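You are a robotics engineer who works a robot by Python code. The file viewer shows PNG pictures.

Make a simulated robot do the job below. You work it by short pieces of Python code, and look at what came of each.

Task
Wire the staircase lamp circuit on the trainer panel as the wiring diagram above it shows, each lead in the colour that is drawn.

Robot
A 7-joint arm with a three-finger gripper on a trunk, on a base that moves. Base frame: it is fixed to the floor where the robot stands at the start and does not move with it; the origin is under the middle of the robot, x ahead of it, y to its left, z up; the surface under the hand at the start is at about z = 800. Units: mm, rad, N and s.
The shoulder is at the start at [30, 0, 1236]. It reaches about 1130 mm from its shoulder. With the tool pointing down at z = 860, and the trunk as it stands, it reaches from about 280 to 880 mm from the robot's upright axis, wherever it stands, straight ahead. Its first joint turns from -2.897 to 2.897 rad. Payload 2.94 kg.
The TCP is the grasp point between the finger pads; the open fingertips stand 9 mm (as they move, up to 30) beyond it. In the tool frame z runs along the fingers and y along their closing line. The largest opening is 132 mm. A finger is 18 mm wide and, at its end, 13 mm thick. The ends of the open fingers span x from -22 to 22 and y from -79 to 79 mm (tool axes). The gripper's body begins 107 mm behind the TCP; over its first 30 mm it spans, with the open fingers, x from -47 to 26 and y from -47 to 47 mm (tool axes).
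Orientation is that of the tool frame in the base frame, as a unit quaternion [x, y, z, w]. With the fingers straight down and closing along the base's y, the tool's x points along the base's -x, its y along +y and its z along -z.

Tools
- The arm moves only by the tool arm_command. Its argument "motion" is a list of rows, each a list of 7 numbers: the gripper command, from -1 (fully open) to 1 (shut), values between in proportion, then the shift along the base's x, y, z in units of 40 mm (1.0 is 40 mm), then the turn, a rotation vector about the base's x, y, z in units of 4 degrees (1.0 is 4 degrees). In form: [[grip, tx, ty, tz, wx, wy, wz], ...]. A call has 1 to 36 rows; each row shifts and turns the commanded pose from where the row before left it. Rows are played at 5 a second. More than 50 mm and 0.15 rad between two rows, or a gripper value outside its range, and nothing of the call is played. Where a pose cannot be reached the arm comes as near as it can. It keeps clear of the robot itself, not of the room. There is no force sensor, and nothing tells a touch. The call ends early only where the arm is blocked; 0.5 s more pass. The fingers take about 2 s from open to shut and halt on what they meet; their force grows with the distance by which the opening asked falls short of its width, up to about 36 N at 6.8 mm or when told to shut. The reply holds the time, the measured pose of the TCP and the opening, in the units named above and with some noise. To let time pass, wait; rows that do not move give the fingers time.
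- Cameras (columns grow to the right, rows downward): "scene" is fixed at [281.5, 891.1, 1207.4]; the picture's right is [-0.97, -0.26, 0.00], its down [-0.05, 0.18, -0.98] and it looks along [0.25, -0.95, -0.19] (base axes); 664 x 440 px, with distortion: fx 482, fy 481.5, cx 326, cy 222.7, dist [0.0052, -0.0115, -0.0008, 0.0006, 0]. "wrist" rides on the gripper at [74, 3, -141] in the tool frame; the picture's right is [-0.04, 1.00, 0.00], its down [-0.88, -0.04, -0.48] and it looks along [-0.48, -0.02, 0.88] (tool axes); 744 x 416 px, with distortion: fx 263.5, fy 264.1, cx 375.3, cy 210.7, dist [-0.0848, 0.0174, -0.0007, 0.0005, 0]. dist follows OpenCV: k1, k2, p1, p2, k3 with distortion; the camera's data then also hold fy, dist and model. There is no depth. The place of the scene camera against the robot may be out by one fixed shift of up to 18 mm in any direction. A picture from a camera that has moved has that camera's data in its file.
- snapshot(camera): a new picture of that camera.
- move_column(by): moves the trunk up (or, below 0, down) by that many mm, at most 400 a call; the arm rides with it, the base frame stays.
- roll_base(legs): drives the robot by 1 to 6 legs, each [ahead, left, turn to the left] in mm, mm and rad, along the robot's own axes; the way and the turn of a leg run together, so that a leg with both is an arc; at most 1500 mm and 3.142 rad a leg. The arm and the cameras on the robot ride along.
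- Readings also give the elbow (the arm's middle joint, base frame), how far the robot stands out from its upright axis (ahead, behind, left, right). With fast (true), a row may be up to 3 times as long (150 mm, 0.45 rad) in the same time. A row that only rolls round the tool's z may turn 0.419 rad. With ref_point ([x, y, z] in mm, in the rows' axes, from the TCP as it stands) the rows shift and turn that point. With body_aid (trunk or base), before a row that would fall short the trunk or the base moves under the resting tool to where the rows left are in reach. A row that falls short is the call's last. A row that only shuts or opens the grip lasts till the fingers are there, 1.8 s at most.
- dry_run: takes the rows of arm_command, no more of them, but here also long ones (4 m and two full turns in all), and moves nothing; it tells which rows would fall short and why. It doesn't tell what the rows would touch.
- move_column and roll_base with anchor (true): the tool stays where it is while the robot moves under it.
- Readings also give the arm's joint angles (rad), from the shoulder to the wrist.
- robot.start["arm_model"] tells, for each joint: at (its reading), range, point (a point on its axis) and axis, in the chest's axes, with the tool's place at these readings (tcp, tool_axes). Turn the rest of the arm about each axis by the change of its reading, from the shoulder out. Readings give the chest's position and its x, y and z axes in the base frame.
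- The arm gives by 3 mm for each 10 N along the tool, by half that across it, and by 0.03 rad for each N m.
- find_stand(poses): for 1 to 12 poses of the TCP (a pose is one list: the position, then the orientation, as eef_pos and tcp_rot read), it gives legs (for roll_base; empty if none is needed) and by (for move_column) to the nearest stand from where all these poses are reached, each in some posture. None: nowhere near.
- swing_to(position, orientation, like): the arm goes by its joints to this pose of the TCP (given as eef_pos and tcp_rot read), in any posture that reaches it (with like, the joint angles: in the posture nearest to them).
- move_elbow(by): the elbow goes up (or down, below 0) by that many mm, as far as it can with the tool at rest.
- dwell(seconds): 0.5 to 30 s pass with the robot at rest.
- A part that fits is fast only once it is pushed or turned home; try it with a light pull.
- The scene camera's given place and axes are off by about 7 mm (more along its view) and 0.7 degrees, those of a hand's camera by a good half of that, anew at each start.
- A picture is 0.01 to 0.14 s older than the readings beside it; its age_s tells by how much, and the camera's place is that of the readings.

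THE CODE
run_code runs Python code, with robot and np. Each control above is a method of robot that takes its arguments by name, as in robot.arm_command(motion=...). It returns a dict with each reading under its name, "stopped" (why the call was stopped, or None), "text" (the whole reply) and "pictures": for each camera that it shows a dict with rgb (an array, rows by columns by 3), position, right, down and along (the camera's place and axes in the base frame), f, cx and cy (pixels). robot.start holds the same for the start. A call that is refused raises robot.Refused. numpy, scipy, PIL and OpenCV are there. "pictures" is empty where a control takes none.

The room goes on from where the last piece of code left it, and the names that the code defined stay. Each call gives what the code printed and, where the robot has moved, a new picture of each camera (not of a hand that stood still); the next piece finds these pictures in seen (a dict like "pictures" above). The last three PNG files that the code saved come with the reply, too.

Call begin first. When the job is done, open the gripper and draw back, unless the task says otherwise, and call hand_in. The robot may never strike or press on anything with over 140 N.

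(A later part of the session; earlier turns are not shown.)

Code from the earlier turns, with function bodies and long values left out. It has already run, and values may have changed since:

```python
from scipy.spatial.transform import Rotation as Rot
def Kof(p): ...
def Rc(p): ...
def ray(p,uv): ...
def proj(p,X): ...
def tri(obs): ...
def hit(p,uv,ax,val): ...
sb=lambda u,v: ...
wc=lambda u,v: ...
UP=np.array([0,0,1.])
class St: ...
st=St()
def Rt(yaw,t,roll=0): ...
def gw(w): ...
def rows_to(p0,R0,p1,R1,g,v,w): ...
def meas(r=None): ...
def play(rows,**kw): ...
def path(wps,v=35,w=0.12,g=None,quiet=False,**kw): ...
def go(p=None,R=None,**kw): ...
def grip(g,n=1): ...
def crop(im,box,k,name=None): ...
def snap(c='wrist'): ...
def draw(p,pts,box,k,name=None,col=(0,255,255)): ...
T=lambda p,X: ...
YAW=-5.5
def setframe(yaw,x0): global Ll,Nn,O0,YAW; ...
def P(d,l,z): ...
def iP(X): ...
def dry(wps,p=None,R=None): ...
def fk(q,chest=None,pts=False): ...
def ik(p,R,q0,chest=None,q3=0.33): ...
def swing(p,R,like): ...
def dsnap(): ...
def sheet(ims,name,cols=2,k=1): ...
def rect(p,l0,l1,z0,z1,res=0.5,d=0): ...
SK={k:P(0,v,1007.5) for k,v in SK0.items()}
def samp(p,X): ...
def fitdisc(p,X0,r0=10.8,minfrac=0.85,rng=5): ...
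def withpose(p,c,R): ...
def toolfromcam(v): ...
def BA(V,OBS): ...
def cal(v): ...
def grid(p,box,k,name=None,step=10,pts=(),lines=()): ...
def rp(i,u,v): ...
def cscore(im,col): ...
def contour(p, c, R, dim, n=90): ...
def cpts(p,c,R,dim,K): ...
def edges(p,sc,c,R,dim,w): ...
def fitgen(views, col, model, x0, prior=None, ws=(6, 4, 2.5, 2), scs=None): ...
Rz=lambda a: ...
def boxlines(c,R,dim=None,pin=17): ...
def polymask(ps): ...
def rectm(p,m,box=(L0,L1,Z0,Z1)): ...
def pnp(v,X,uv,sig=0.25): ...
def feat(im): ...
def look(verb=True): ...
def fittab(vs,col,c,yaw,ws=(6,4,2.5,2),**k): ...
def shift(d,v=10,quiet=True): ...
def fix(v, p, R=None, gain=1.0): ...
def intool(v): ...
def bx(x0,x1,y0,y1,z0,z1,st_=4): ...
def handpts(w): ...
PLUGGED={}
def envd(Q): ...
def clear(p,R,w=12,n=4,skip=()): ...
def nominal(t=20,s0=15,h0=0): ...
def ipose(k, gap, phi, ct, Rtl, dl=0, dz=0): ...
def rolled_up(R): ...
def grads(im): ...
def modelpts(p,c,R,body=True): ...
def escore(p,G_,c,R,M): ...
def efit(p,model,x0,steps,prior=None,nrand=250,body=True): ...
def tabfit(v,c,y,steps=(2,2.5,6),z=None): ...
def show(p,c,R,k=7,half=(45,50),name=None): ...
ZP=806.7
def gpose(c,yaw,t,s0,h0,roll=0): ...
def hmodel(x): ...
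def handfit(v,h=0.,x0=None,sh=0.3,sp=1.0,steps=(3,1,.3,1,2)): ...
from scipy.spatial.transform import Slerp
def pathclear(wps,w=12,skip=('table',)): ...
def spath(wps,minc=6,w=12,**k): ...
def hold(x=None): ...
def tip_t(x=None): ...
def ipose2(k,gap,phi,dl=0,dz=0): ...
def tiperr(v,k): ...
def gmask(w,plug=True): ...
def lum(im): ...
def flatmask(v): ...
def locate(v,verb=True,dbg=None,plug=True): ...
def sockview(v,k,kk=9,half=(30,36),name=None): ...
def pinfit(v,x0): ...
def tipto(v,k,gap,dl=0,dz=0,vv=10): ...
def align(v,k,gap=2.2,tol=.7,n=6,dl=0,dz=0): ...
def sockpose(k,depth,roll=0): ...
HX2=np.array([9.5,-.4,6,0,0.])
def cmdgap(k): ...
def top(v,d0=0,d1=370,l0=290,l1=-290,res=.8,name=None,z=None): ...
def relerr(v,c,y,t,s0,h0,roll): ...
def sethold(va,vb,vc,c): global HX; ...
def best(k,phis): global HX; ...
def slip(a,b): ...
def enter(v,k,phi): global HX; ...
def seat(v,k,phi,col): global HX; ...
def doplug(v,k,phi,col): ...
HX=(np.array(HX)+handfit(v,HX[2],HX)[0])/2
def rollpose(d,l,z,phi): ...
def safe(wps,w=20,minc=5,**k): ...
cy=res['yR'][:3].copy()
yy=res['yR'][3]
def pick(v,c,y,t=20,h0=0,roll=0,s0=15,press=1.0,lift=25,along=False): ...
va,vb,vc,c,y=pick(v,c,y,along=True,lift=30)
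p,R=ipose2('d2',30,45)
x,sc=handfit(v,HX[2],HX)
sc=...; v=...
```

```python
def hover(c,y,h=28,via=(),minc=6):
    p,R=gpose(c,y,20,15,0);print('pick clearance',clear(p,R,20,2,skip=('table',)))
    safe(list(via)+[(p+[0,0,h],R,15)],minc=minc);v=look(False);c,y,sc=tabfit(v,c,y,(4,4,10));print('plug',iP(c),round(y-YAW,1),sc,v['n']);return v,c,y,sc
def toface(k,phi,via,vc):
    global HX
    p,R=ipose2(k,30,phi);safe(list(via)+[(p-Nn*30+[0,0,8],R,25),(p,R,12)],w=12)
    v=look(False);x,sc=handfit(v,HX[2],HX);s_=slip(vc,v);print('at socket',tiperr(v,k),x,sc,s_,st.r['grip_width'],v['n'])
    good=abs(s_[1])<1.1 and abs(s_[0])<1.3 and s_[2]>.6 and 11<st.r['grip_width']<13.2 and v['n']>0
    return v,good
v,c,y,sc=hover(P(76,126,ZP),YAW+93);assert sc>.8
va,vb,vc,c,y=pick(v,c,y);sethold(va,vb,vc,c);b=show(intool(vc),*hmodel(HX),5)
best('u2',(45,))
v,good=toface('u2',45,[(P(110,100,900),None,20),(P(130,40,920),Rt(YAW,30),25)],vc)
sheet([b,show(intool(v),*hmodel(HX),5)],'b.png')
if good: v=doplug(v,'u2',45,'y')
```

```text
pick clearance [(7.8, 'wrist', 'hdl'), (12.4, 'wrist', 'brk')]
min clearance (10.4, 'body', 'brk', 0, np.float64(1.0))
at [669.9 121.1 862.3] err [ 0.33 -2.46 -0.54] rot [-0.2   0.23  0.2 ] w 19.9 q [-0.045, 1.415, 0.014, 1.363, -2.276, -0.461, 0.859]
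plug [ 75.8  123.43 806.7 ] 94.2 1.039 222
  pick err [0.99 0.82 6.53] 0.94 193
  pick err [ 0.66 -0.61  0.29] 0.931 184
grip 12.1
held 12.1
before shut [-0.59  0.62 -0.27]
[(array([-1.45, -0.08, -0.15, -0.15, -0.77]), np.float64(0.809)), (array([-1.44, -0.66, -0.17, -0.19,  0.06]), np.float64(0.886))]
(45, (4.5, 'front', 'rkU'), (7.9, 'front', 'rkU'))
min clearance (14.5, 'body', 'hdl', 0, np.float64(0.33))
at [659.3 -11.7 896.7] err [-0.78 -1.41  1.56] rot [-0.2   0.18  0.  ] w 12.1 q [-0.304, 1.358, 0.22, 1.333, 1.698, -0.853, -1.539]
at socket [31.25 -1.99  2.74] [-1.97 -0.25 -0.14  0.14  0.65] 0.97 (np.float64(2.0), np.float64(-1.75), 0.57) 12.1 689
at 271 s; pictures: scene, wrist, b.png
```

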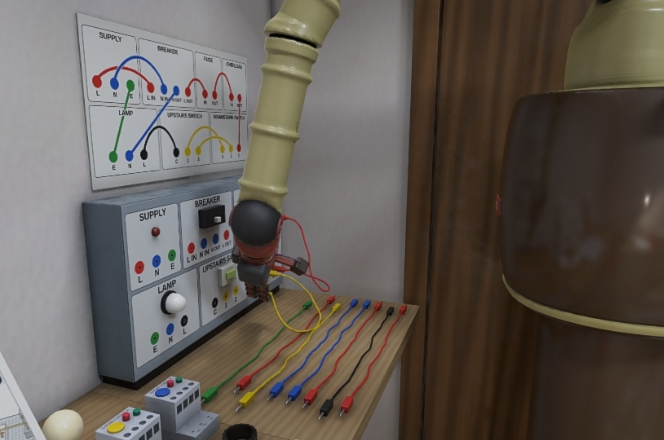

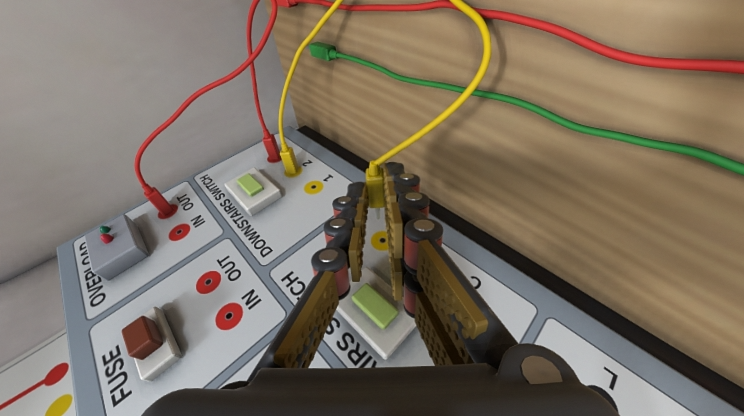

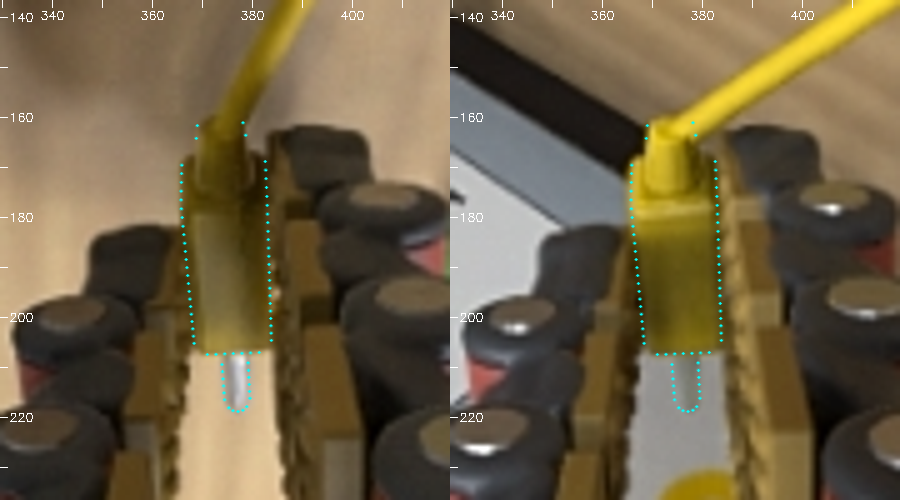

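```python
def toface(k,phi,via,vc):
    global HX
    p,R=ipose2(k,30,phi);safe(list(via)+[(p-Nn*30+[0,0,8],R,25),(p,R,12)],w=12)
    v=look(False);x,sc=handfit(v,HX[2],HX);du=proj(intool(v),tip_t(x))-proj(intool(v),tip_t());print('at socket',tiperr(v,k),x,sc,du,st.r['grip_width'],v['n'])
    good=np.abs(du).max()<1.3 and sc>.75 and 11<st.r['grip_width']<13.2 and v['n']>0
    if good: HX=(HX+x)/2
    return v,good
HX=(HX+np.array([-1.97,-.25,-.14,.14,.65]))/2
v=doplug(v,'u2',45,'y')
if 'u2' in PLUGGED:
    safe([(P(150,30,960),Rt(YAW,25)),(P(230,0,1010),Rt(YAW,25))]);v=look();
    safe([(P(330,0,960),Rt(YAW,20))]);v_=look();top(v_,0,370,300,-300,.7,'b.png')
```

```text
pinfit [ 0.48 -0.04] 0.91 [ 7.97 -0.1  -2.44]
  tip [2.96 0.27 0.26] 774
entered [-1.01 -0.15 -0.51] slip (np.float64(0.0), np.float64(0.0), 1.0)
FAILED
at 276 s; pictures: scene, wrist, a.png
```

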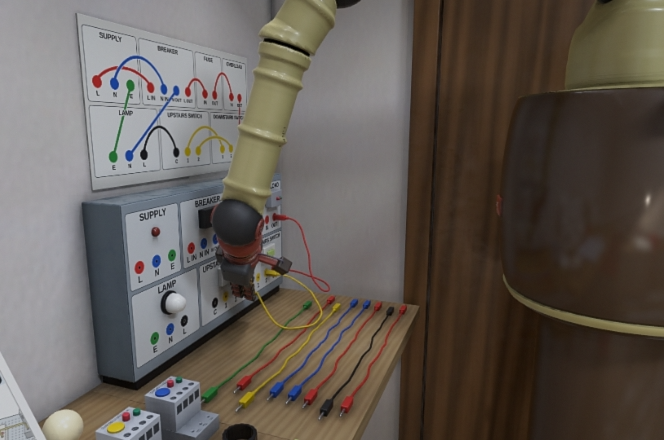

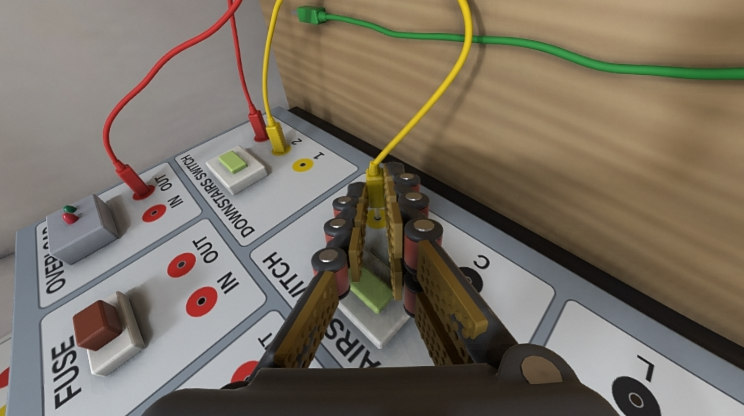

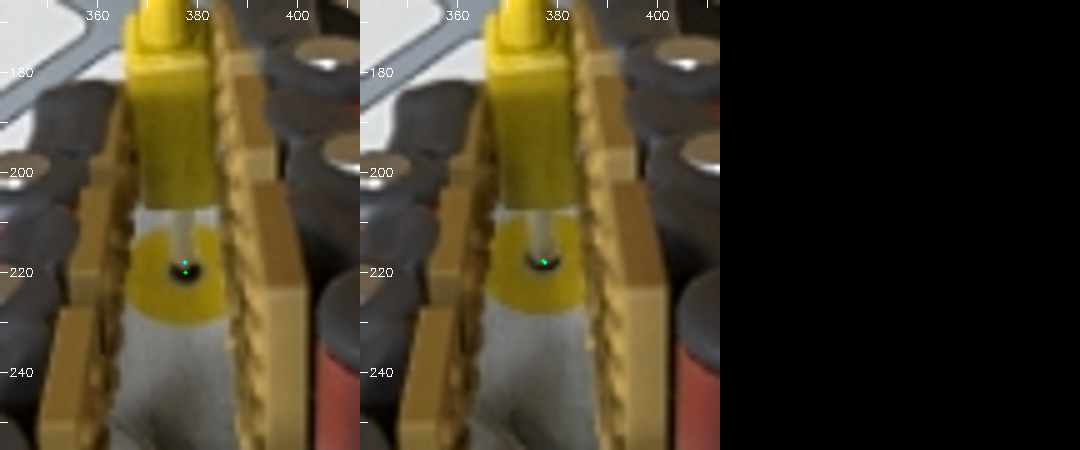

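```python
u_=rolled_up(st.R);v1=v
shift(u_*1.0+Nn*1.0);v=look(False);e=tiperr(v,'u2');print(e,slip(v1,v),cmdgap('u2'))
if e[0]<-2.4:
    ok,vs=seat(v,'u2',45,'y');print(ok);sheet([sockview(v,'u2',5,(36,45)),show(vs[-1],*sockpose('u2',18,45),5,(36,45))],'a.png')
else: sockview(v,'u2',name='a.png')
```

```text
[-4.68  0.36  0.18] (np.float64(0.0), np.float64(0.0), 1.0) -5.48071185193435
stage 1 [-7.96  0.4   0.23] (np.float64(0.0), np.float64(0.0), 0.99)
grip 18.7
grip 12.1
regrasp [-8.03 -0.02 -0.47] [-8.46 -0.24 -0.61] 12.1
push -17.67 -17.7 want -18.5 slip (np.float64(0.0), np.float64(0.0), 0.99) [(4.1, 'front', 'face')]
pull 0.71
grip 19.9
True
at 292 s; pictures: scene, wrist, a.png
```

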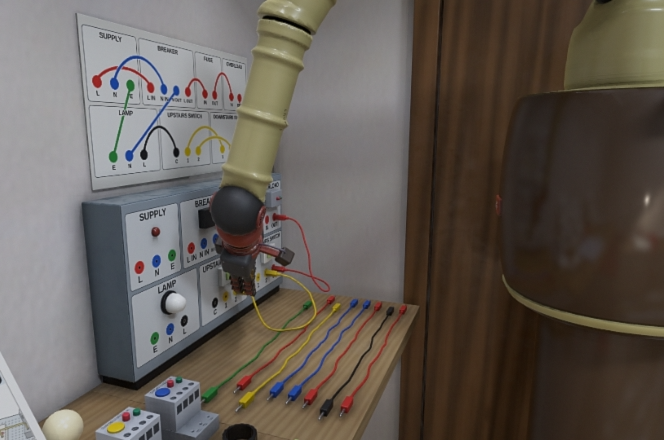

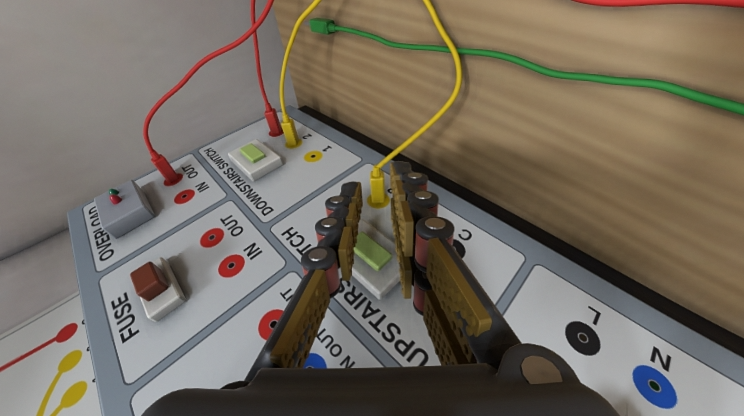

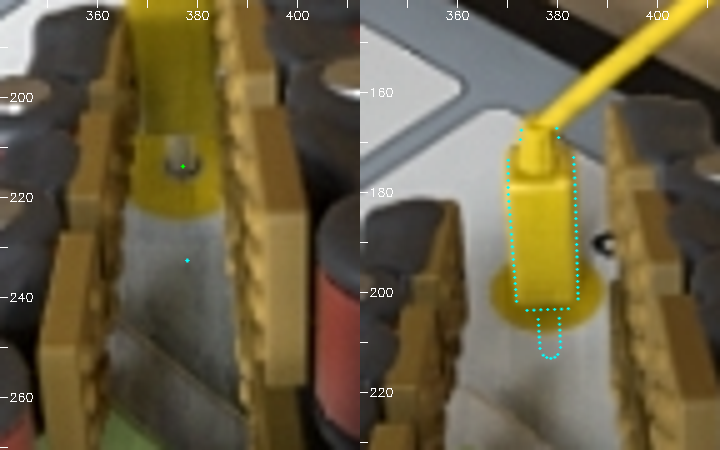

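```python
PHI=dict(dC=45,oOut=97,d2=45,u2=45)
safe([(P(130,30,960),Rt(YAW-20,28)),(P(100,30,935),Rt(YAW-75,28))]);v=look()
def depthfit(v,k):
    def mod(x):
        R=Rot.from_rotvec(-Nn*np.radians(x[1]))*Rz(YAW);R=Rot.from_rotvec(Ll*np.radians(x[2])+UP*np.radians(x[3]))*R
        return SK[k]-R.apply([15+x[0],0,0]),R
    x,sc=efit(v,mod,[0,PHI[k],0,0],(2.5,12,2,2),prior=lambda x:.002*(x[2]**2+x[3]**2)/4+.002*((x[1]-PHI[k])/15)**2);return x,round(sc,2),mod(x)
ims=[]
for k in PLUGGED:
    u=proj(v,SK[k])
    if 40<u[0]<700 and 40<u[1]<370:
        x,sc,m=depthfit(v,k);print(k,x,sc);ims.append(show(v,*sockpose(k,18,x[1]),6,(42,36)))
sheet(ims,'a.png',3)
```

```text
min clearance (23.8, 'front', 'rkU', 0, np.float64(0.17))
at [635.3  38.8 935.5] err [-1.04 -1.29  0.5 ] rot [ 0.09 -0.08 -0.07] w 19.9 q [-0.271, 1.148, 0.255, 1.419, 2.178, -0.6, -0.572]
locate n 443 rms mm 0.08 shift [1.23 1.09 0.85]
dC [ 1.66 45.96 -0.61  0.32] 1.08
oOut [-1.16 92.96 -4.26 -1.6 ] 1.14
d2 [ 1.28 28.56  1.17 -0.22] 0.86
u2 [-2.72 47.08  1.39 -2.21] 0.83
at 297 s; pictures: scene, wrist, a.png
```

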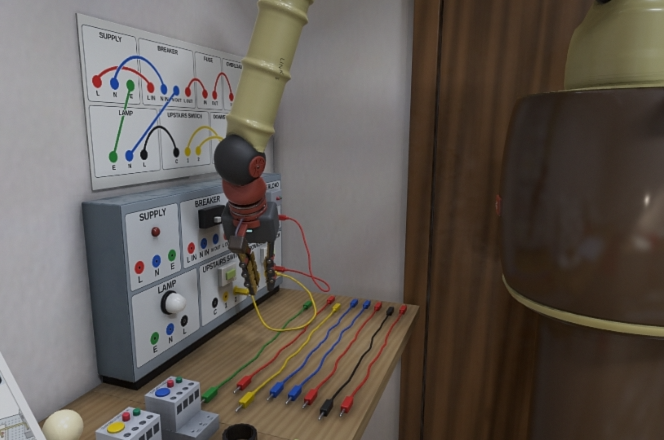

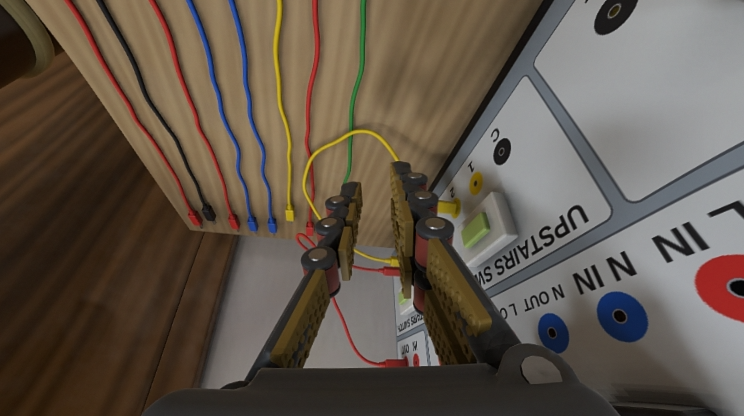

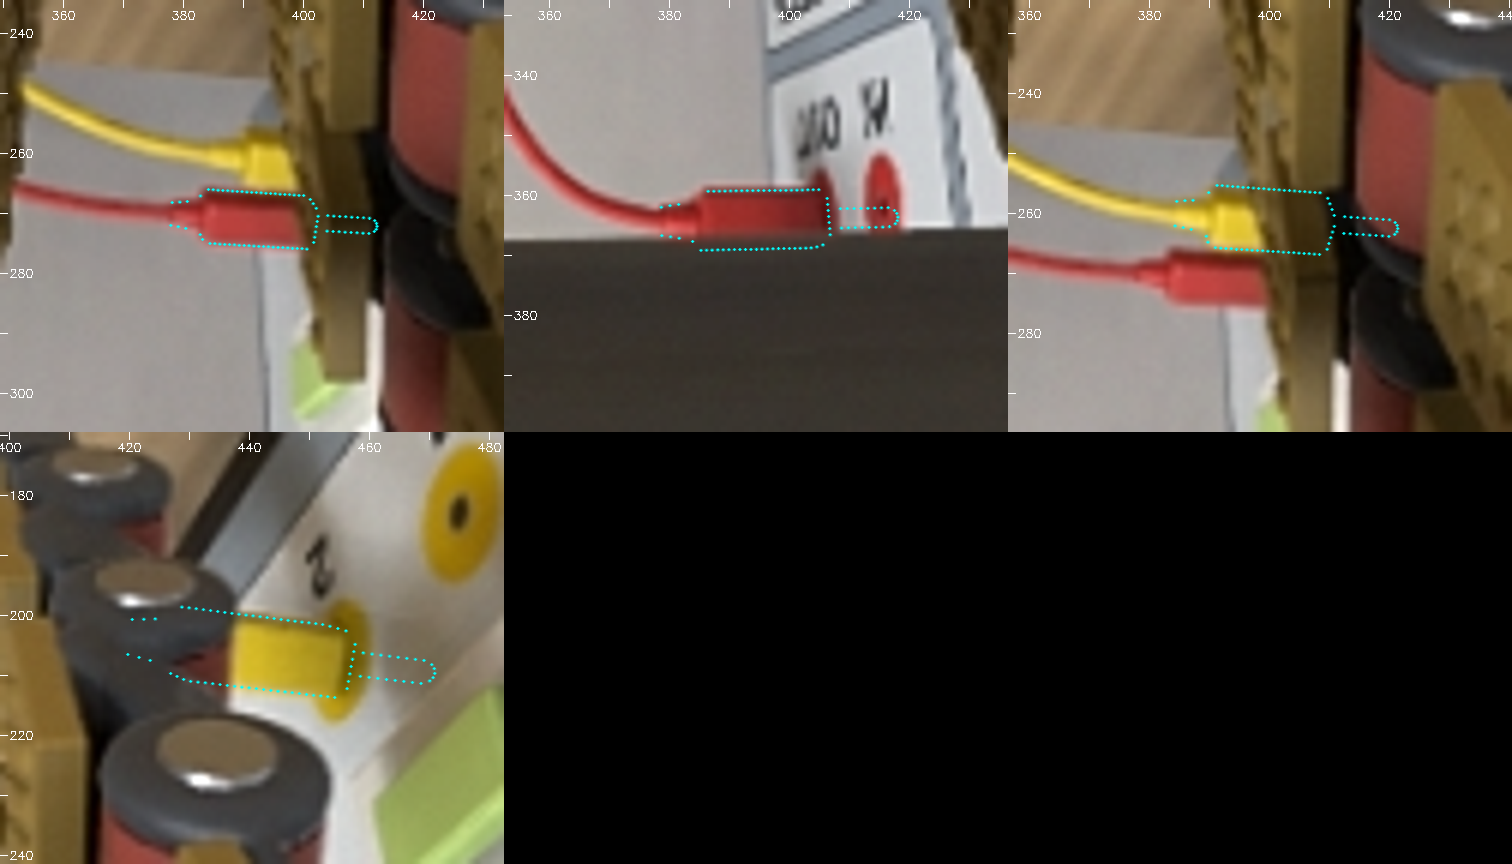

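```python
safe([(P(88,-95,925),Rt(YAW-88,28),20)]);v=look()
ims=[]
for k in PLUGGED:
    u=proj(v,SK[k])
    if 30<u[0]<710 and 30<u[1]<350:
        x,sc,m=depthfit(v,k);print(k,x,sc);ims.append(show(v,*sockpose(k,18,x[1]),6,(50,36)))
sheet(ims,'a.png',3)
```

```text
min clearance (27.0, 'body', 'fuse', 0, np.float64(1.0))
at [637.3 -86.3 925.7] err [ 1.82 -0.81  0.7 ] rot [0.17 0.27 0.3 ] w 19.9 q [-0.063, 1.183, 0.244, 1.379, 2.208, -0.614, -0.595]
locate n 349 rms mm 0.07 shift [1.44 0.77 0.4 ]
dC [-0.69 54.39 -0.22 -4.6 ] 0.74
d2 [-1.79 53.95 -3.58 -3.57] 0.83
u2 [ 1.42 50.69 -0.65  0.6 ] 0.93
at 299 s; pictures: scene, wrist, a.png
```

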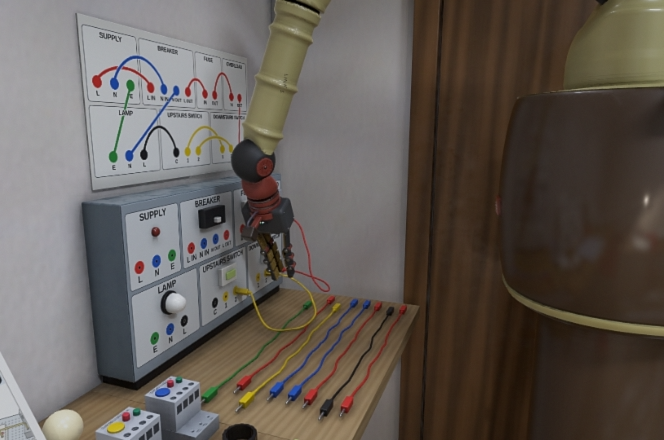

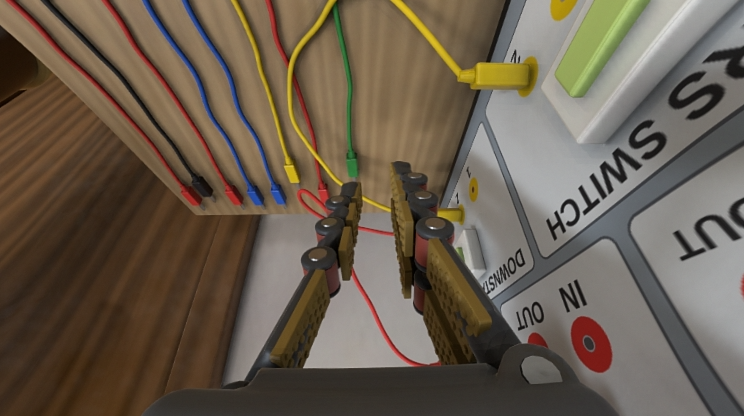

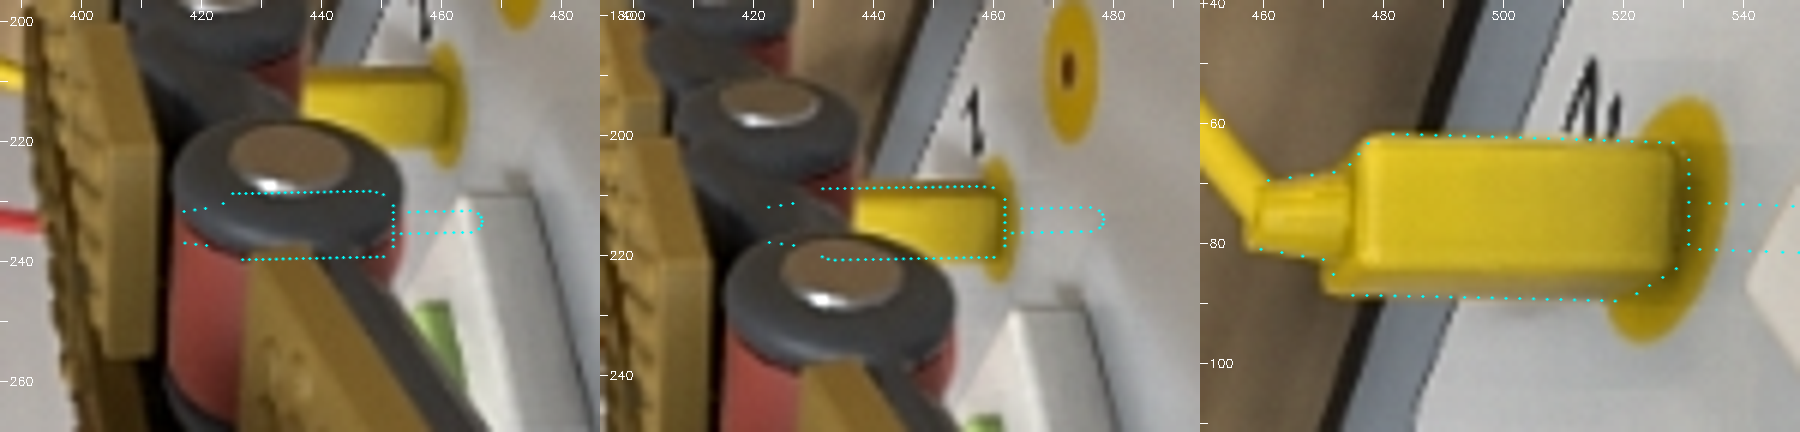

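```python
def enter(v,k,phi):
    global HX
    p,R=ipose2(k,9,phi);fix(v,p,R);v0=look(False);y_,sc=pinfit(v0,HX);print('pinfit',y_,round(sc,2))
    if sc>.85: HX=np.array(HX)+[.5*y_[0],0,0,0,.6*y_[1]]
    v1=align(v0,k)
    tipto(v1,k,-3.5);v2=look(False);e=tiperr(v2,k);s_=slip(v1,v2);print('entered',e,'slip',s_)
    if e[0]>-2.2 and abs(s_[1])<1.1:
        shift(-Ll*e[1]*1.3-UP*e[2]*1.3+Nn*1.0);v2=look(False);e=tiperr(v2,k);s_=slip(v1,v2);print('nudged',e,'slip',s_)
    return (e[0]<-2.2 and abs(s_[1])<1.1),v1,v2
def seat(v,k,phi,col,out=(40,22)):
    global HX
    lim=min(10.,9.8+HX[0])
    e=tiperr(v,k);shift(Nn*(e[0]+lim)-.4*(Ll*e[1]+UP*e[2]),v=3);v3=look(False);e=tiperr(v3,k);s_=slip(v,v3);print('stage 1',e,s_)
    if -6.8<e[0]<-4 and abs(s_[1])<1.1: shift(Nn*2);v3=look(False);e=tiperr(v3,k);print('stage 1',e)
    if e[0]>-6.5 or abs(s_[1])>1.6: print('NOT DEEP');return False,[v3]
    dep=-e[0];grip(gw(19),2);v4=look(False)
    HX=HX2.copy();p,R=ipose2(k,-dep,phi);fix(v4,p,R);v5=look(False);e=tiperr(v5,k)
    if np.hypot(e[1],e[2])>1.5 or e[0]<-dep-1.3: tipto(v5,k,-dep);v5=look(False);e=tiperr(v5,k)
    grip(1,2);v6=look(False);e6=tiperr(v6,k);print('regrasp',e6,st.r['grip_width']);want=e6[0]-(18-dep)
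    shift(Nn*(e6[0]-want+2.5),v=3);v7=look(False);e7=tiperr(v7,k)
    tot=2.5
    for i in range(3):
        shift(Nn*2,v=3);tot+=2;v8=look(False);e8=tiperr(v8,k);print('push',e7[0].round(2),e8[0].round(2),'want',want.round(2),'slip',slip(v6,v8)[:2],clear(v8['tp'],v8['tR'],12,1))
        if abs(e8[0]-e7[0])<.35 and e8[0]<want+2.2: break
        e7=e8
    over=tot+(e8[0]-want)
    shift(-Nn*(over+1.5),v=4);v9=look(False);pl=tiperr(v9,k)[0]-e8[0]
    shift(Nn*6,v=4);v9=look(False);p2=tiperr(v9,k)[0]-e8[0];shift(-Nn*2.8,v=4);v9=look(False);print('pull',pl.round(2),'repush',p2.round(2),'end',(tiperr(v9,k)[0]-e8[0]).round(2))
    grip(gw(20),2);u_=rolled_up(st.R);PLUGGED[k]=col;PHI[k]=phi
    path([(st.p+u_*20-Nn*10,None,6),(st.p+u_*out[0]-Nn*out[1],None,15)],quiet=True);vq=look(False)
    return True,[v3,v8,vq]
c=hit(v,(291,173),2,ZP);print(iP(c));c,y,sc=tabfit(v,c,YAW-90,(4,4,10));print(iP(c),y-YAW,sc)
p,R=gpose(c,y,20,15,0)
safe([(P(170,-90,925),R,20),(p-R.apply([0,0,40]),R,15)]);v=look(False);c,y,sc=tabfit(v,c,y,(3,4,8));print(iP(c),y-YAW,sc);show(v,c,Rz(y),5,name='a.png');
best('d1',(0,20,35,45))
```

```text
[ 182.44 -192.6   806.7 ]
[ 180.4  -189.29  806.7 ] -90.55077736138662 1.09
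min clearance (36.2, 'body', 'fuse', 0, np.float64(0.17))
at [ 535.3 -149.   874.1] err [-1.21 -2.3   1.68] rot [ 0.02 -0.05  0.1 ] w 19.9 q [0.115, 1.087, 0.466, 1.471, 1.861, -0.361, -0.312]
[ 180.06 -188.68  806.7 ] -89.83540141086948 1.181
(0, (9.5, 'single', 'p_d2'), (6.8, 'single', 'p_d2'))
(20, (10.9, 'single', 'p_d2'), (10.4, 'single', 'p_d2'))
(35, (13.4, 'single', 'p_d2'), (10.7, 'single', 'swD'))
(45, (15.4, 'single', 'p_d2'), (12.2, 'single', 'swD'))
at 303 s; pictures: scene, wrist, a.png
```

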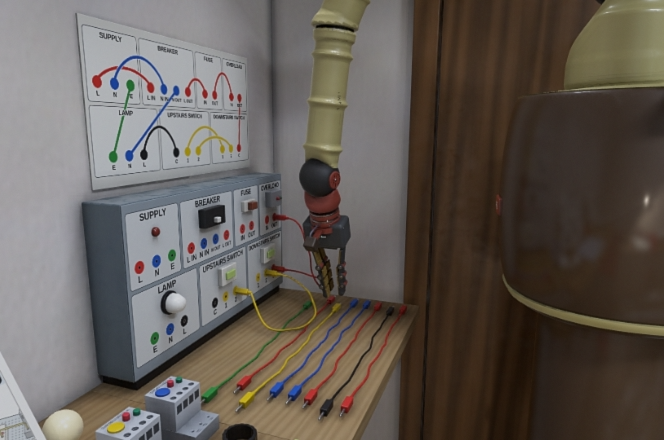

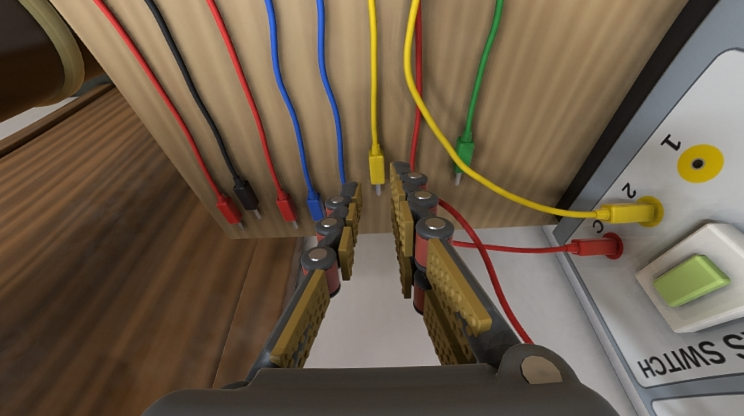

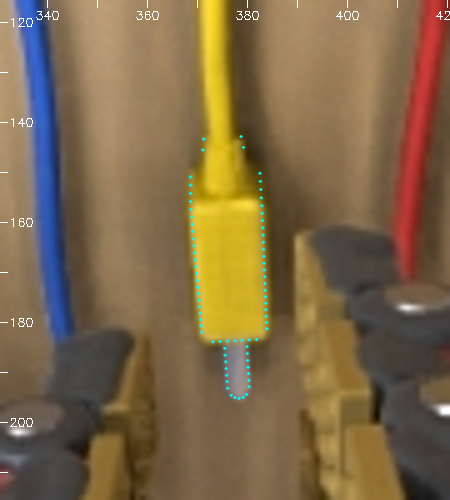

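```python
va,vb,vc,c,y=pick(v,c,y,along=True,lift=30);sethold(va,vb,vc,c);b=show(intool(vc),*hmodel(HX),5)
v,good=toface('d1',30,[(P(185,-130,925),None,20),(P(160,-110,935),Rt(YAW-30,25),25)],vc)
if good: v=doplug(v,'d1',30,'y')
else: sheet([b,show(intool(v),*hmodel(HX),5)],'b.png')
if 'd1' in PLUGGED:
    safe([(P(150,-60,970),Rt(YAW,30)),(P(165,120,920),Rt(YAW+75,22))]);v=look();top(v,40,300,300,-60,.55,'b.png')
```

```text
pick err [-3.59 -1.36  6.69] 1.013 41
  pick err [1.44 1.05 0.5 ] 1.093 35
grip 11.9
held 11.9
before shut [-1.52 -0.86 -0.53]
[(array([-1.08, -0.5 , -0.24,  0.24,  0.06]), np.float64(0.928)), (array([-0.95, -0.43, -0.23,  0.25,  0.05]), np.float64(0.943))]
min clearance (27.2, 'single', 'p_d2', 3, np.float64(1.0))
at [ 647.1 -118.4  898.8] err [-1.67 -0.9  -1.19] rot [-0.11  0.32  0.1 ] w 11.9 q [-0.031, 1.117, 0.422, 1.44, 1.309, -0.559, -1.312]
at socket [32.47 -0.51  0.21] [-0.73 -0.37 -0.22 -0.16 -0.85] 0.82 [-0.56 -0.03] 11.9 370
pinfit [0.08 0.93] 0.91
  tip [2.75 0.22 0.15] 351
entered [-4.86 -0.11 -0.55] slip (np.float64(0.0), np.float64(0.0), 0.87)
stage 1 [-6.25 -0.13 -0.56] (np.float64(0.0), np.float64(0.0), 0.99)
stage 1 [-8.38 -0.09 -0.57]
grip 19.0
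grip 12.1
regrasp [-8.85  0.1   0.68] 12.1
push -14.45 -18.41 want -18.47 slip (np.float64(0.0), np.float64(0.0)) [(3.4, 'front', 'face')]
push -18.41 -18.46 want -18.47 slip (np.float64(0.0), np.float64(0.0)) [(3.3, 'front', 'face')]
pull 0.05 repush 0.04 end 0.04
grip 19.7
OK
min clearance (38.9, 'front', 'face', 0, np.float64(0.17))
at [581.9 138.  918.1] err [ 1.    1.73 -1.9 ] rot [-0.05  0.3  -0.23] w 19.7 q [-0.082, 0.974, 0.463, 1.564, -1.48, -0.347, 0.38]
locate n 555 rms mm 0.06 shift [ 0.39 -2.77  0.37]
at 344 s; pictures: scene, wrist, a.png, b.png
```

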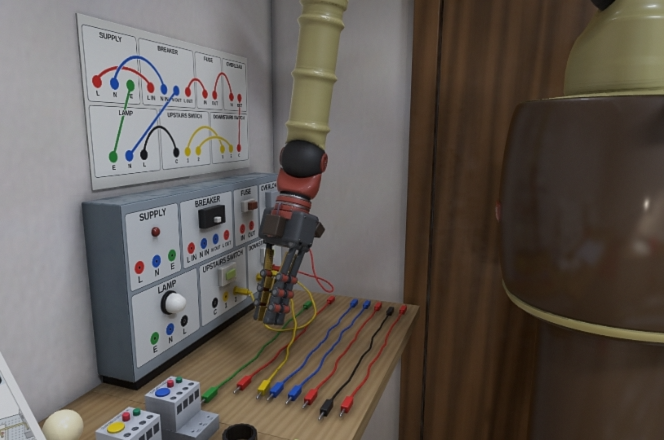

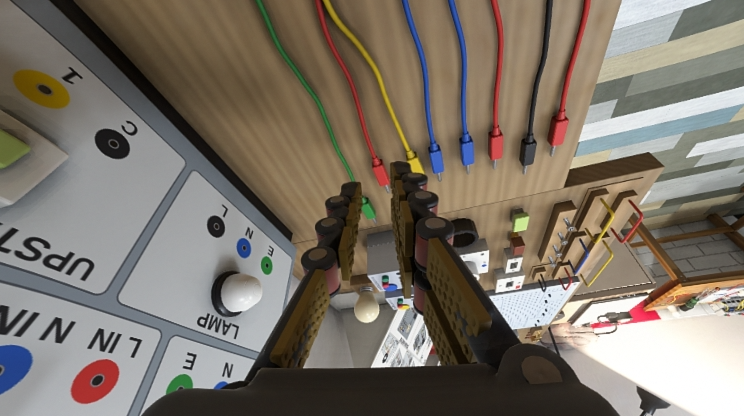

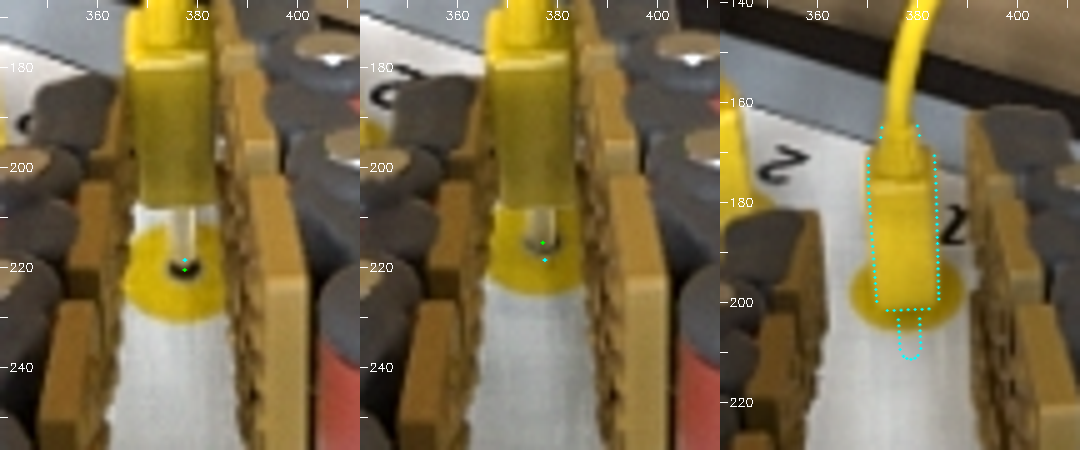

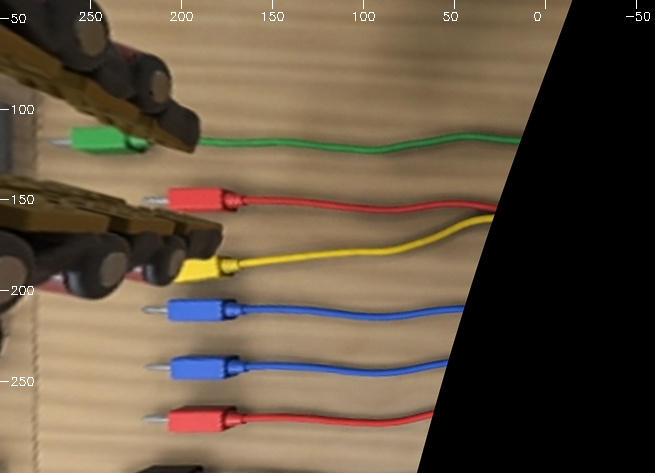

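```python
grip(gw(17),2)
v,c,y,sc=hover(P(188.5,191,ZP),YAW+96);assert sc>.8
va,vb,vc,c,y=pick(v,c,y);sethold(va,vb,vc,c)
sheet([show(va,c,Rz(y),5),show(intool(vc),*hmodel(HX),5)],'b.png');best('u1',(35,45,55))
```

```text
grip 16.8
pick clearance [(96.8, 'body', 'lamp'), (104.9, 'single', 'lamp')]
min clearance (103.2, 'body', 'lamp', 0, np.float64(1.0))
at [565.3 198.8 862.6] err [ 0.48 -0.93 -0.24] rot [0.03 0.31 0.02] w 16.8 q [-0.194, 1.176, 0.321, 1.484, -1.819, -0.358, 0.464]
plug [188.24 190.52 806.7 ] 96.9 1.112 171
  pick err [-0.68 -0.27  8.01] 0.96 139
  pick err [-0.56  0.05 -0.17] 0.951 124
grip 12.0
held 12.0
before shut [ 0.91 -0.18  0.29]
[(array([ 1.57, -0.58,  0.13, -0.15, -0.45]), np.float64(0.904)), (array([ 1.59, -0.39,  0.13, -0.25, -0.69]), np.float64(0.936))]
(35, (6.4, 'front', 'swU'), (6.7, 'front', 'swU'))
(45, (7.0, 'single', 'rkU'), (7.8, 'single', 'rkU'))
(55, (7.1, 'single', 'rkU'), (7.8, 'single', 'rkU'))
at 354 s; pictures: scene, wrist, b.png
```

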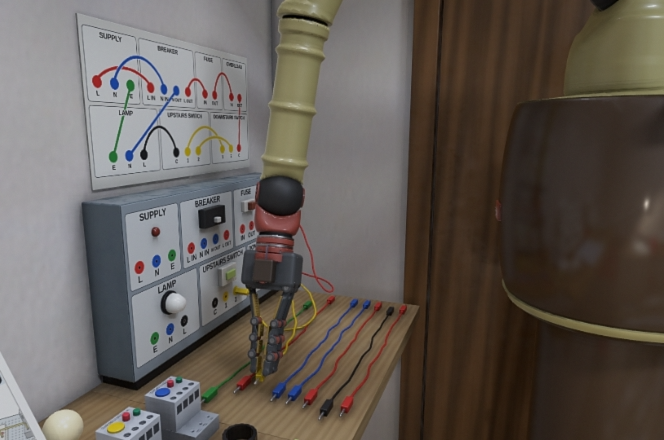

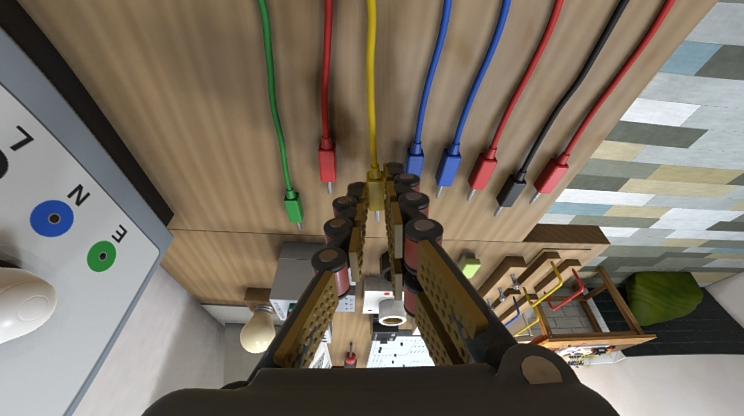

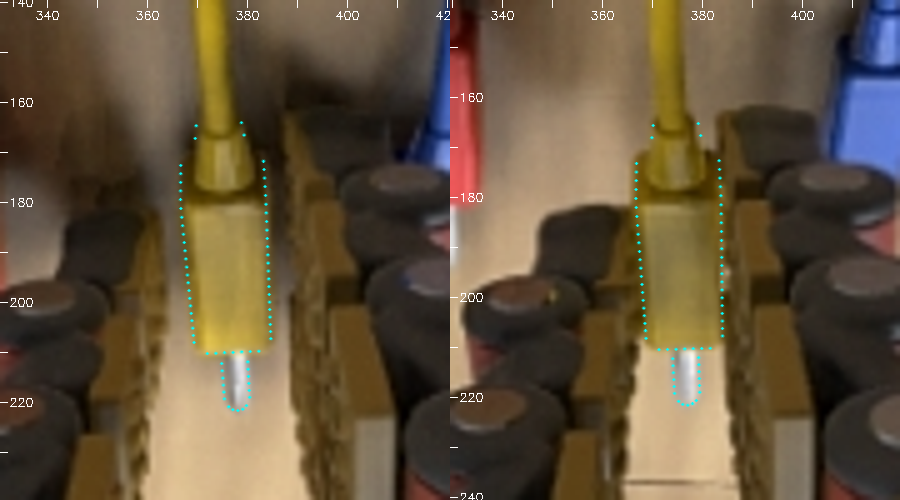

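```python
v,good=toface('u1',42,[(P(170,150,915),None,20),(P(150,70,930),Rt(YAW,30),25)],vc)
if good: v=doplug(v,'u1',42,'y')
else: show(intool(v),*hmodel(HX),5,name='b.png')
if 'u1' in PLUGGED:
    v,c,y,sc=hover(P(150.5,191,ZP),YAW+90,via=[(P(140,90,950),Rt(YAW+10,30)),(P(150,150,910),Rt(YAW+80,22))])
```

```text
min clearance (30.8, 'single', 'p_u2', 3, np.float64(1.0))
at [662.5  28.7 898.7] err [1.51 0.22 2.68] rot [0.   0.3  0.19] w 12.0 q [-0.351, 1.267, 0.29, 1.321, 1.768, -0.815, -1.571]
at socket [30.03 -0.92  1.82] [ 1.38 -0.44  0.14  0.07 -0.36] 0.948 [0.17 0.01] 12.0 815
pinfit [0.64 0.56] 0.95
  tip [ 1.5   0.48 -0.52] 846
  tip [ 1.3  -0.06  0.82] 849
  tip [ 3.02  0.05 -0.1 ] 848
entered [-4.23 -0.78 -0.4 ] slip (np.float64(0.0), np.float64(0.0), 1.0)
stage 1 [-9.06 -0.55 -0.53] (np.float64(0.0), np.float64(0.0), 0.99)
grip 18.5
grip 12.4
regrasp [-9.83 -0.73 -0.05] 12.4
push -15.14 -18.14 want -18.77 slip (np.float64(0.0), np.float64(0.0)) [(3.7, 'front', 'face')]
push -18.14 -19.18 want -18.77 slip (np.float64(0.0), np.float64(0.0)) [(2.6, 'front', 'face')]
push -19.18 -19.25 want -18.77 slip (np.float64(0.0), np.float64(0.0)) [(2.5, 'front', 'face')]
pull 0.06 repush 0.07 end 0.06
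grip 19.8
OK
pick clearance [(62.7, 'body', 'lamp'), (73.1, 'single', 'lamp')]
min clearance (33.7, 'front', 'swU', 0, np.float64(0.17))
at [602.9 196.6 860.9] err [ 1.28  0.72 -1.94] rot [0.15 0.22 0.4 ] w 19.8 q [-0.18, 1.192, 0.286, 1.438, -1.906, -0.36, 0.648]
plug [149.89 188.32 806.7 ] 89.8 1.013 210
at 391 s; pictures: scene, wrist, a.png
```

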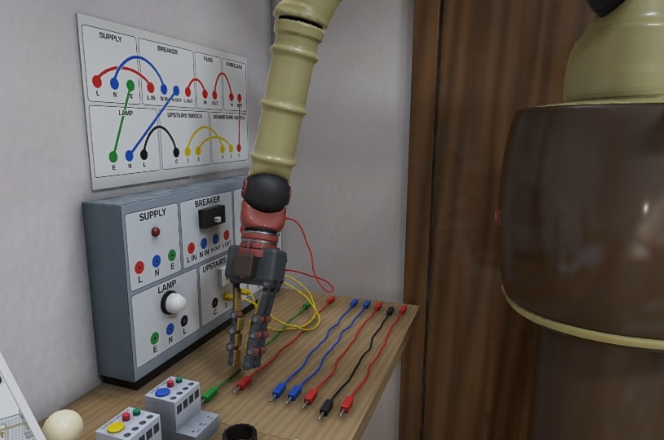

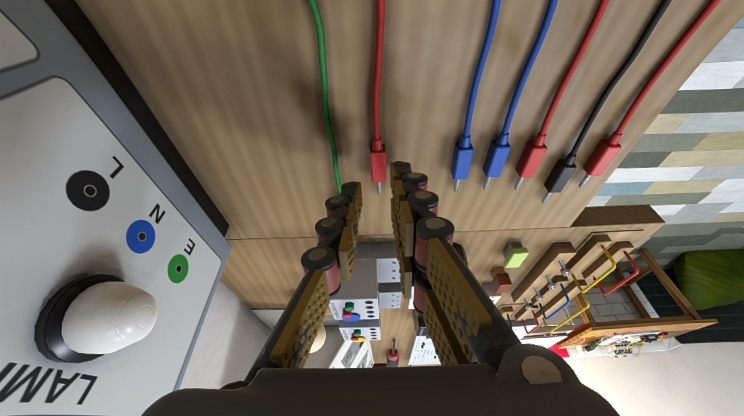

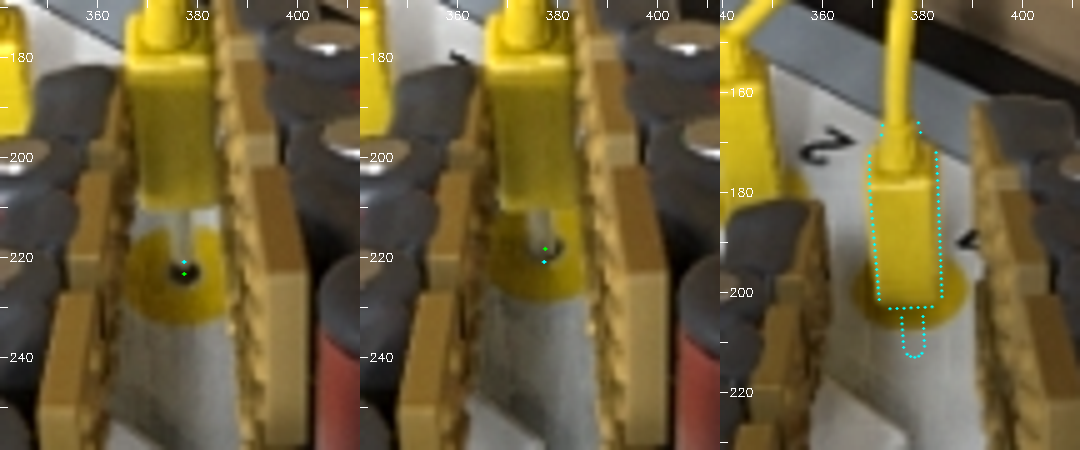

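```python
va,vb,vc,c,y=pick(v,c,y);sethold(va,vb,vc,c)
def qpath(wps):
    q=np.array(st.r['joint angles']);p,R=st.p,st.R
    for w_ in wps:
        p1=np.array(w_[0],float) if w_[0] is not None else p;R1=w_[1] if w_[1] is not None else R;sl=Slerp([0,1],Rot.concatenate([R,R1]))
        for t in (.25,.5,.75,1): q,e=ik(p+(p1-p)*t,sl(t),q,q3=q[2])
        print('   q',q,round(e,1));p,R=p1,R1
wps=[(P(152,205,905),None,15),(P(155,300,1000),Rt(YAW+80,35),15),(P(160,290,1160),Rt(YAW+75,45),15),(P(165,190,1290),Rt(YAW+70,55),15)]
qpath(wps+[(P(175,120,1290),Rt(YAW+70,55)),(P(175,120,1230),Rt(YAW+70,55)),(P(180,-30,1080),Rt(YAW+40,45)),(P(140,-60,1040),Rt(YAW,45))]);dry(wps);print(pathclear(wps))
```

```text
pick err [-0.17 -0.99  6.61] 1.012 181
  pick err [-0.71  1.41  0.07] 0.964 176
grip 11.9
held 11.9
before shut [ 0.87 -1.46 -0.01]
[(array([ 1.32, -0.51, -0.01,  0.01, -0.18]), np.float64(0.894)), (array([ 1.35, -0.63, -0.01, -0.05, -0.06]), np.float64(0.971))]
   q [-0.22  1.11  0.29  1.49 -1.94 -0.35  0.74] 0.0
   q [-0.3   0.97  0.29  1.62 -1.39 -0.51  0.46] 0.0
   q [-0.24  0.65  0.29  1.86 -1.32 -0.64  0.47] 0.0
   q [-0.01  0.38  0.29  2.06 -1.42 -0.83  0.5 ] 0.0
   q [ 0.14  0.37  0.29  2.1  -1.55 -0.89  0.48] 0.0
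   q [ 0.14  0.51  0.29  2.08 -1.45 -0.9   0.32] 0.0
   q [ 0.33  0.77  0.29  2.16 -0.86 -0.84 -0.09] 0.0
   q [ 0.08  0.88  0.29  2.14  0.02 -0.96  0.  ] 0.0
every row is in reach
(77.3, 'body', 'lamp', 0, np.float64(0.17))
at 398 s; pictures: scene, wrist
```

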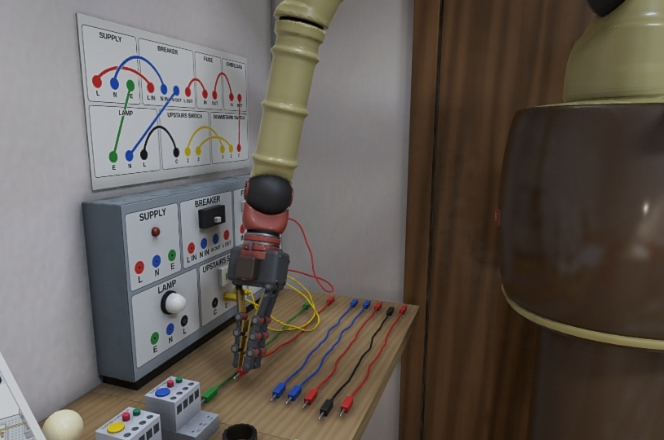

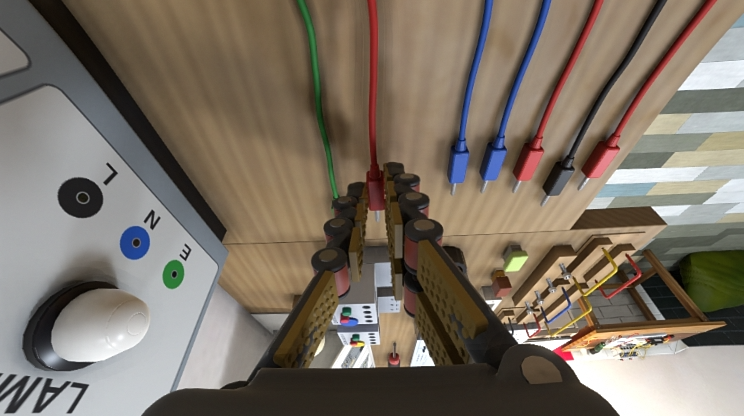

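```python
path(wps[:2]);s1=snap('scene');path(wps[2:3]);s2=snap('scene')
sheet([q['rgb'][150:440,100:440] for q in (s1,s2)],'a.png',2,1.6)
```

```text
at [ 609.2  314.6 1001.1] err [-0.09  0.3   1.1 ] rot [0.07 0.1  0.4 ] w 11.9 q [-0.297, 0.897, 0.4, 1.562, -1.422, -0.515, 0.492]
at [ 603.2  304.6 1161.8] err [-0.09 -0.26  1.8 ] rot [-0.1   0.16  0.3 ] w 11.9 q [-0.243, 0.579, 0.403, 1.799, -1.358, -0.641, 0.506]
at 404 s; pictures: scene, wrist, a.png
```

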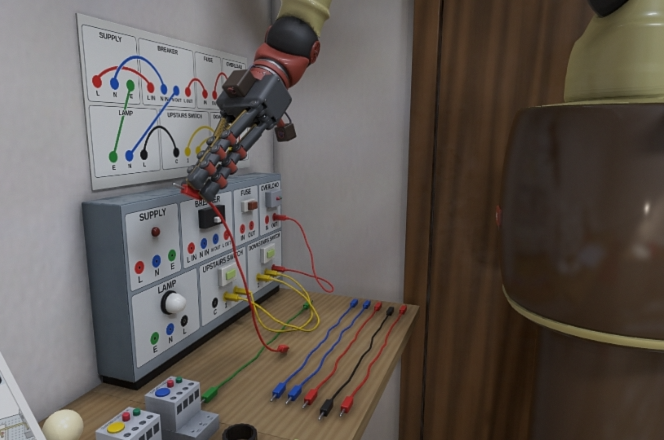

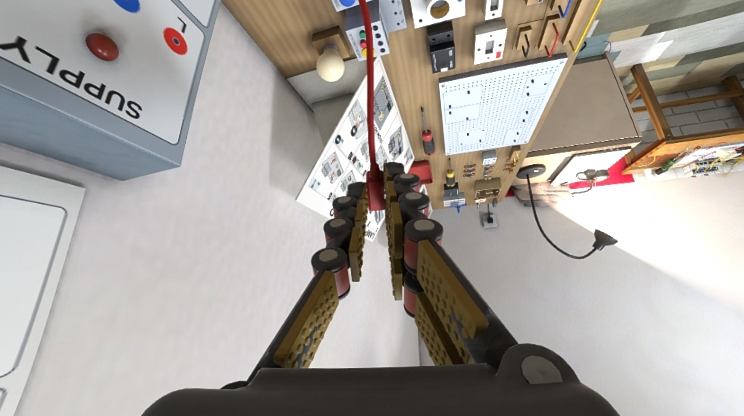

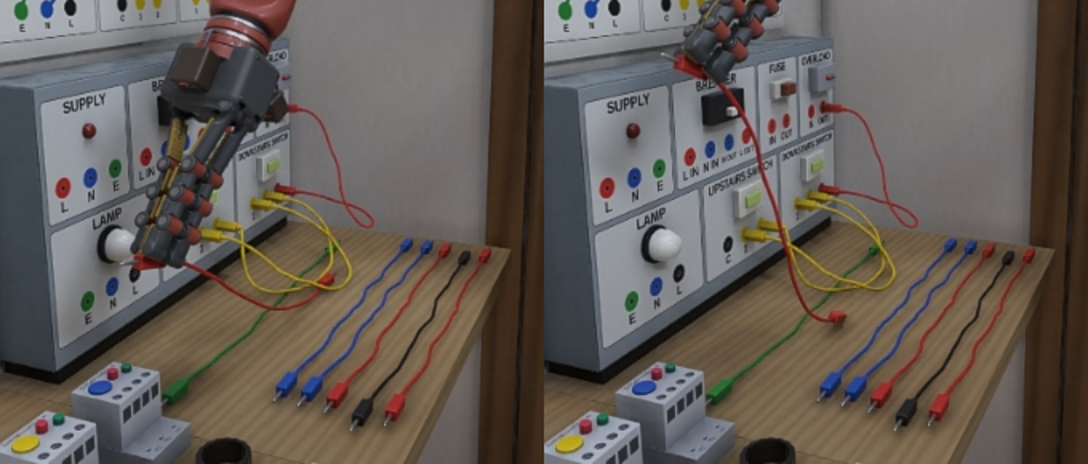

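```python
Rh=Rt(YAW+70,55)
path([(P(165,190,1285),Rh,12),(P(172,150,1285),Rh,8)]);st.r=robot.dwell(seconds=3);s1=snap('scene');st.r=robot.dwell(seconds=.5);s2=snap('scene')
print('tail',iP(st.p+st.R.apply(hold()[0]+hold()[1].apply([-25,0,0]))))
sheet([grid(q,(180,100,340,380),3,step=20,pts=[P(172,120,z-11) for z in (801,850)]) for q in (s1,s2)],'a.png',2)
```

```text
at [ 577.   166.  1284.5] err [-0.01 -0.83 -0.5 ] rot [-0.21 -0.08 -0.09] w 11.9 q [0.072, 0.328, 0.394, 2.03, -1.487, -0.869, 0.473]
tail [ 169.86  154.12 1253.89]
at 412 s; pictures: scene, wrist, a.png
```

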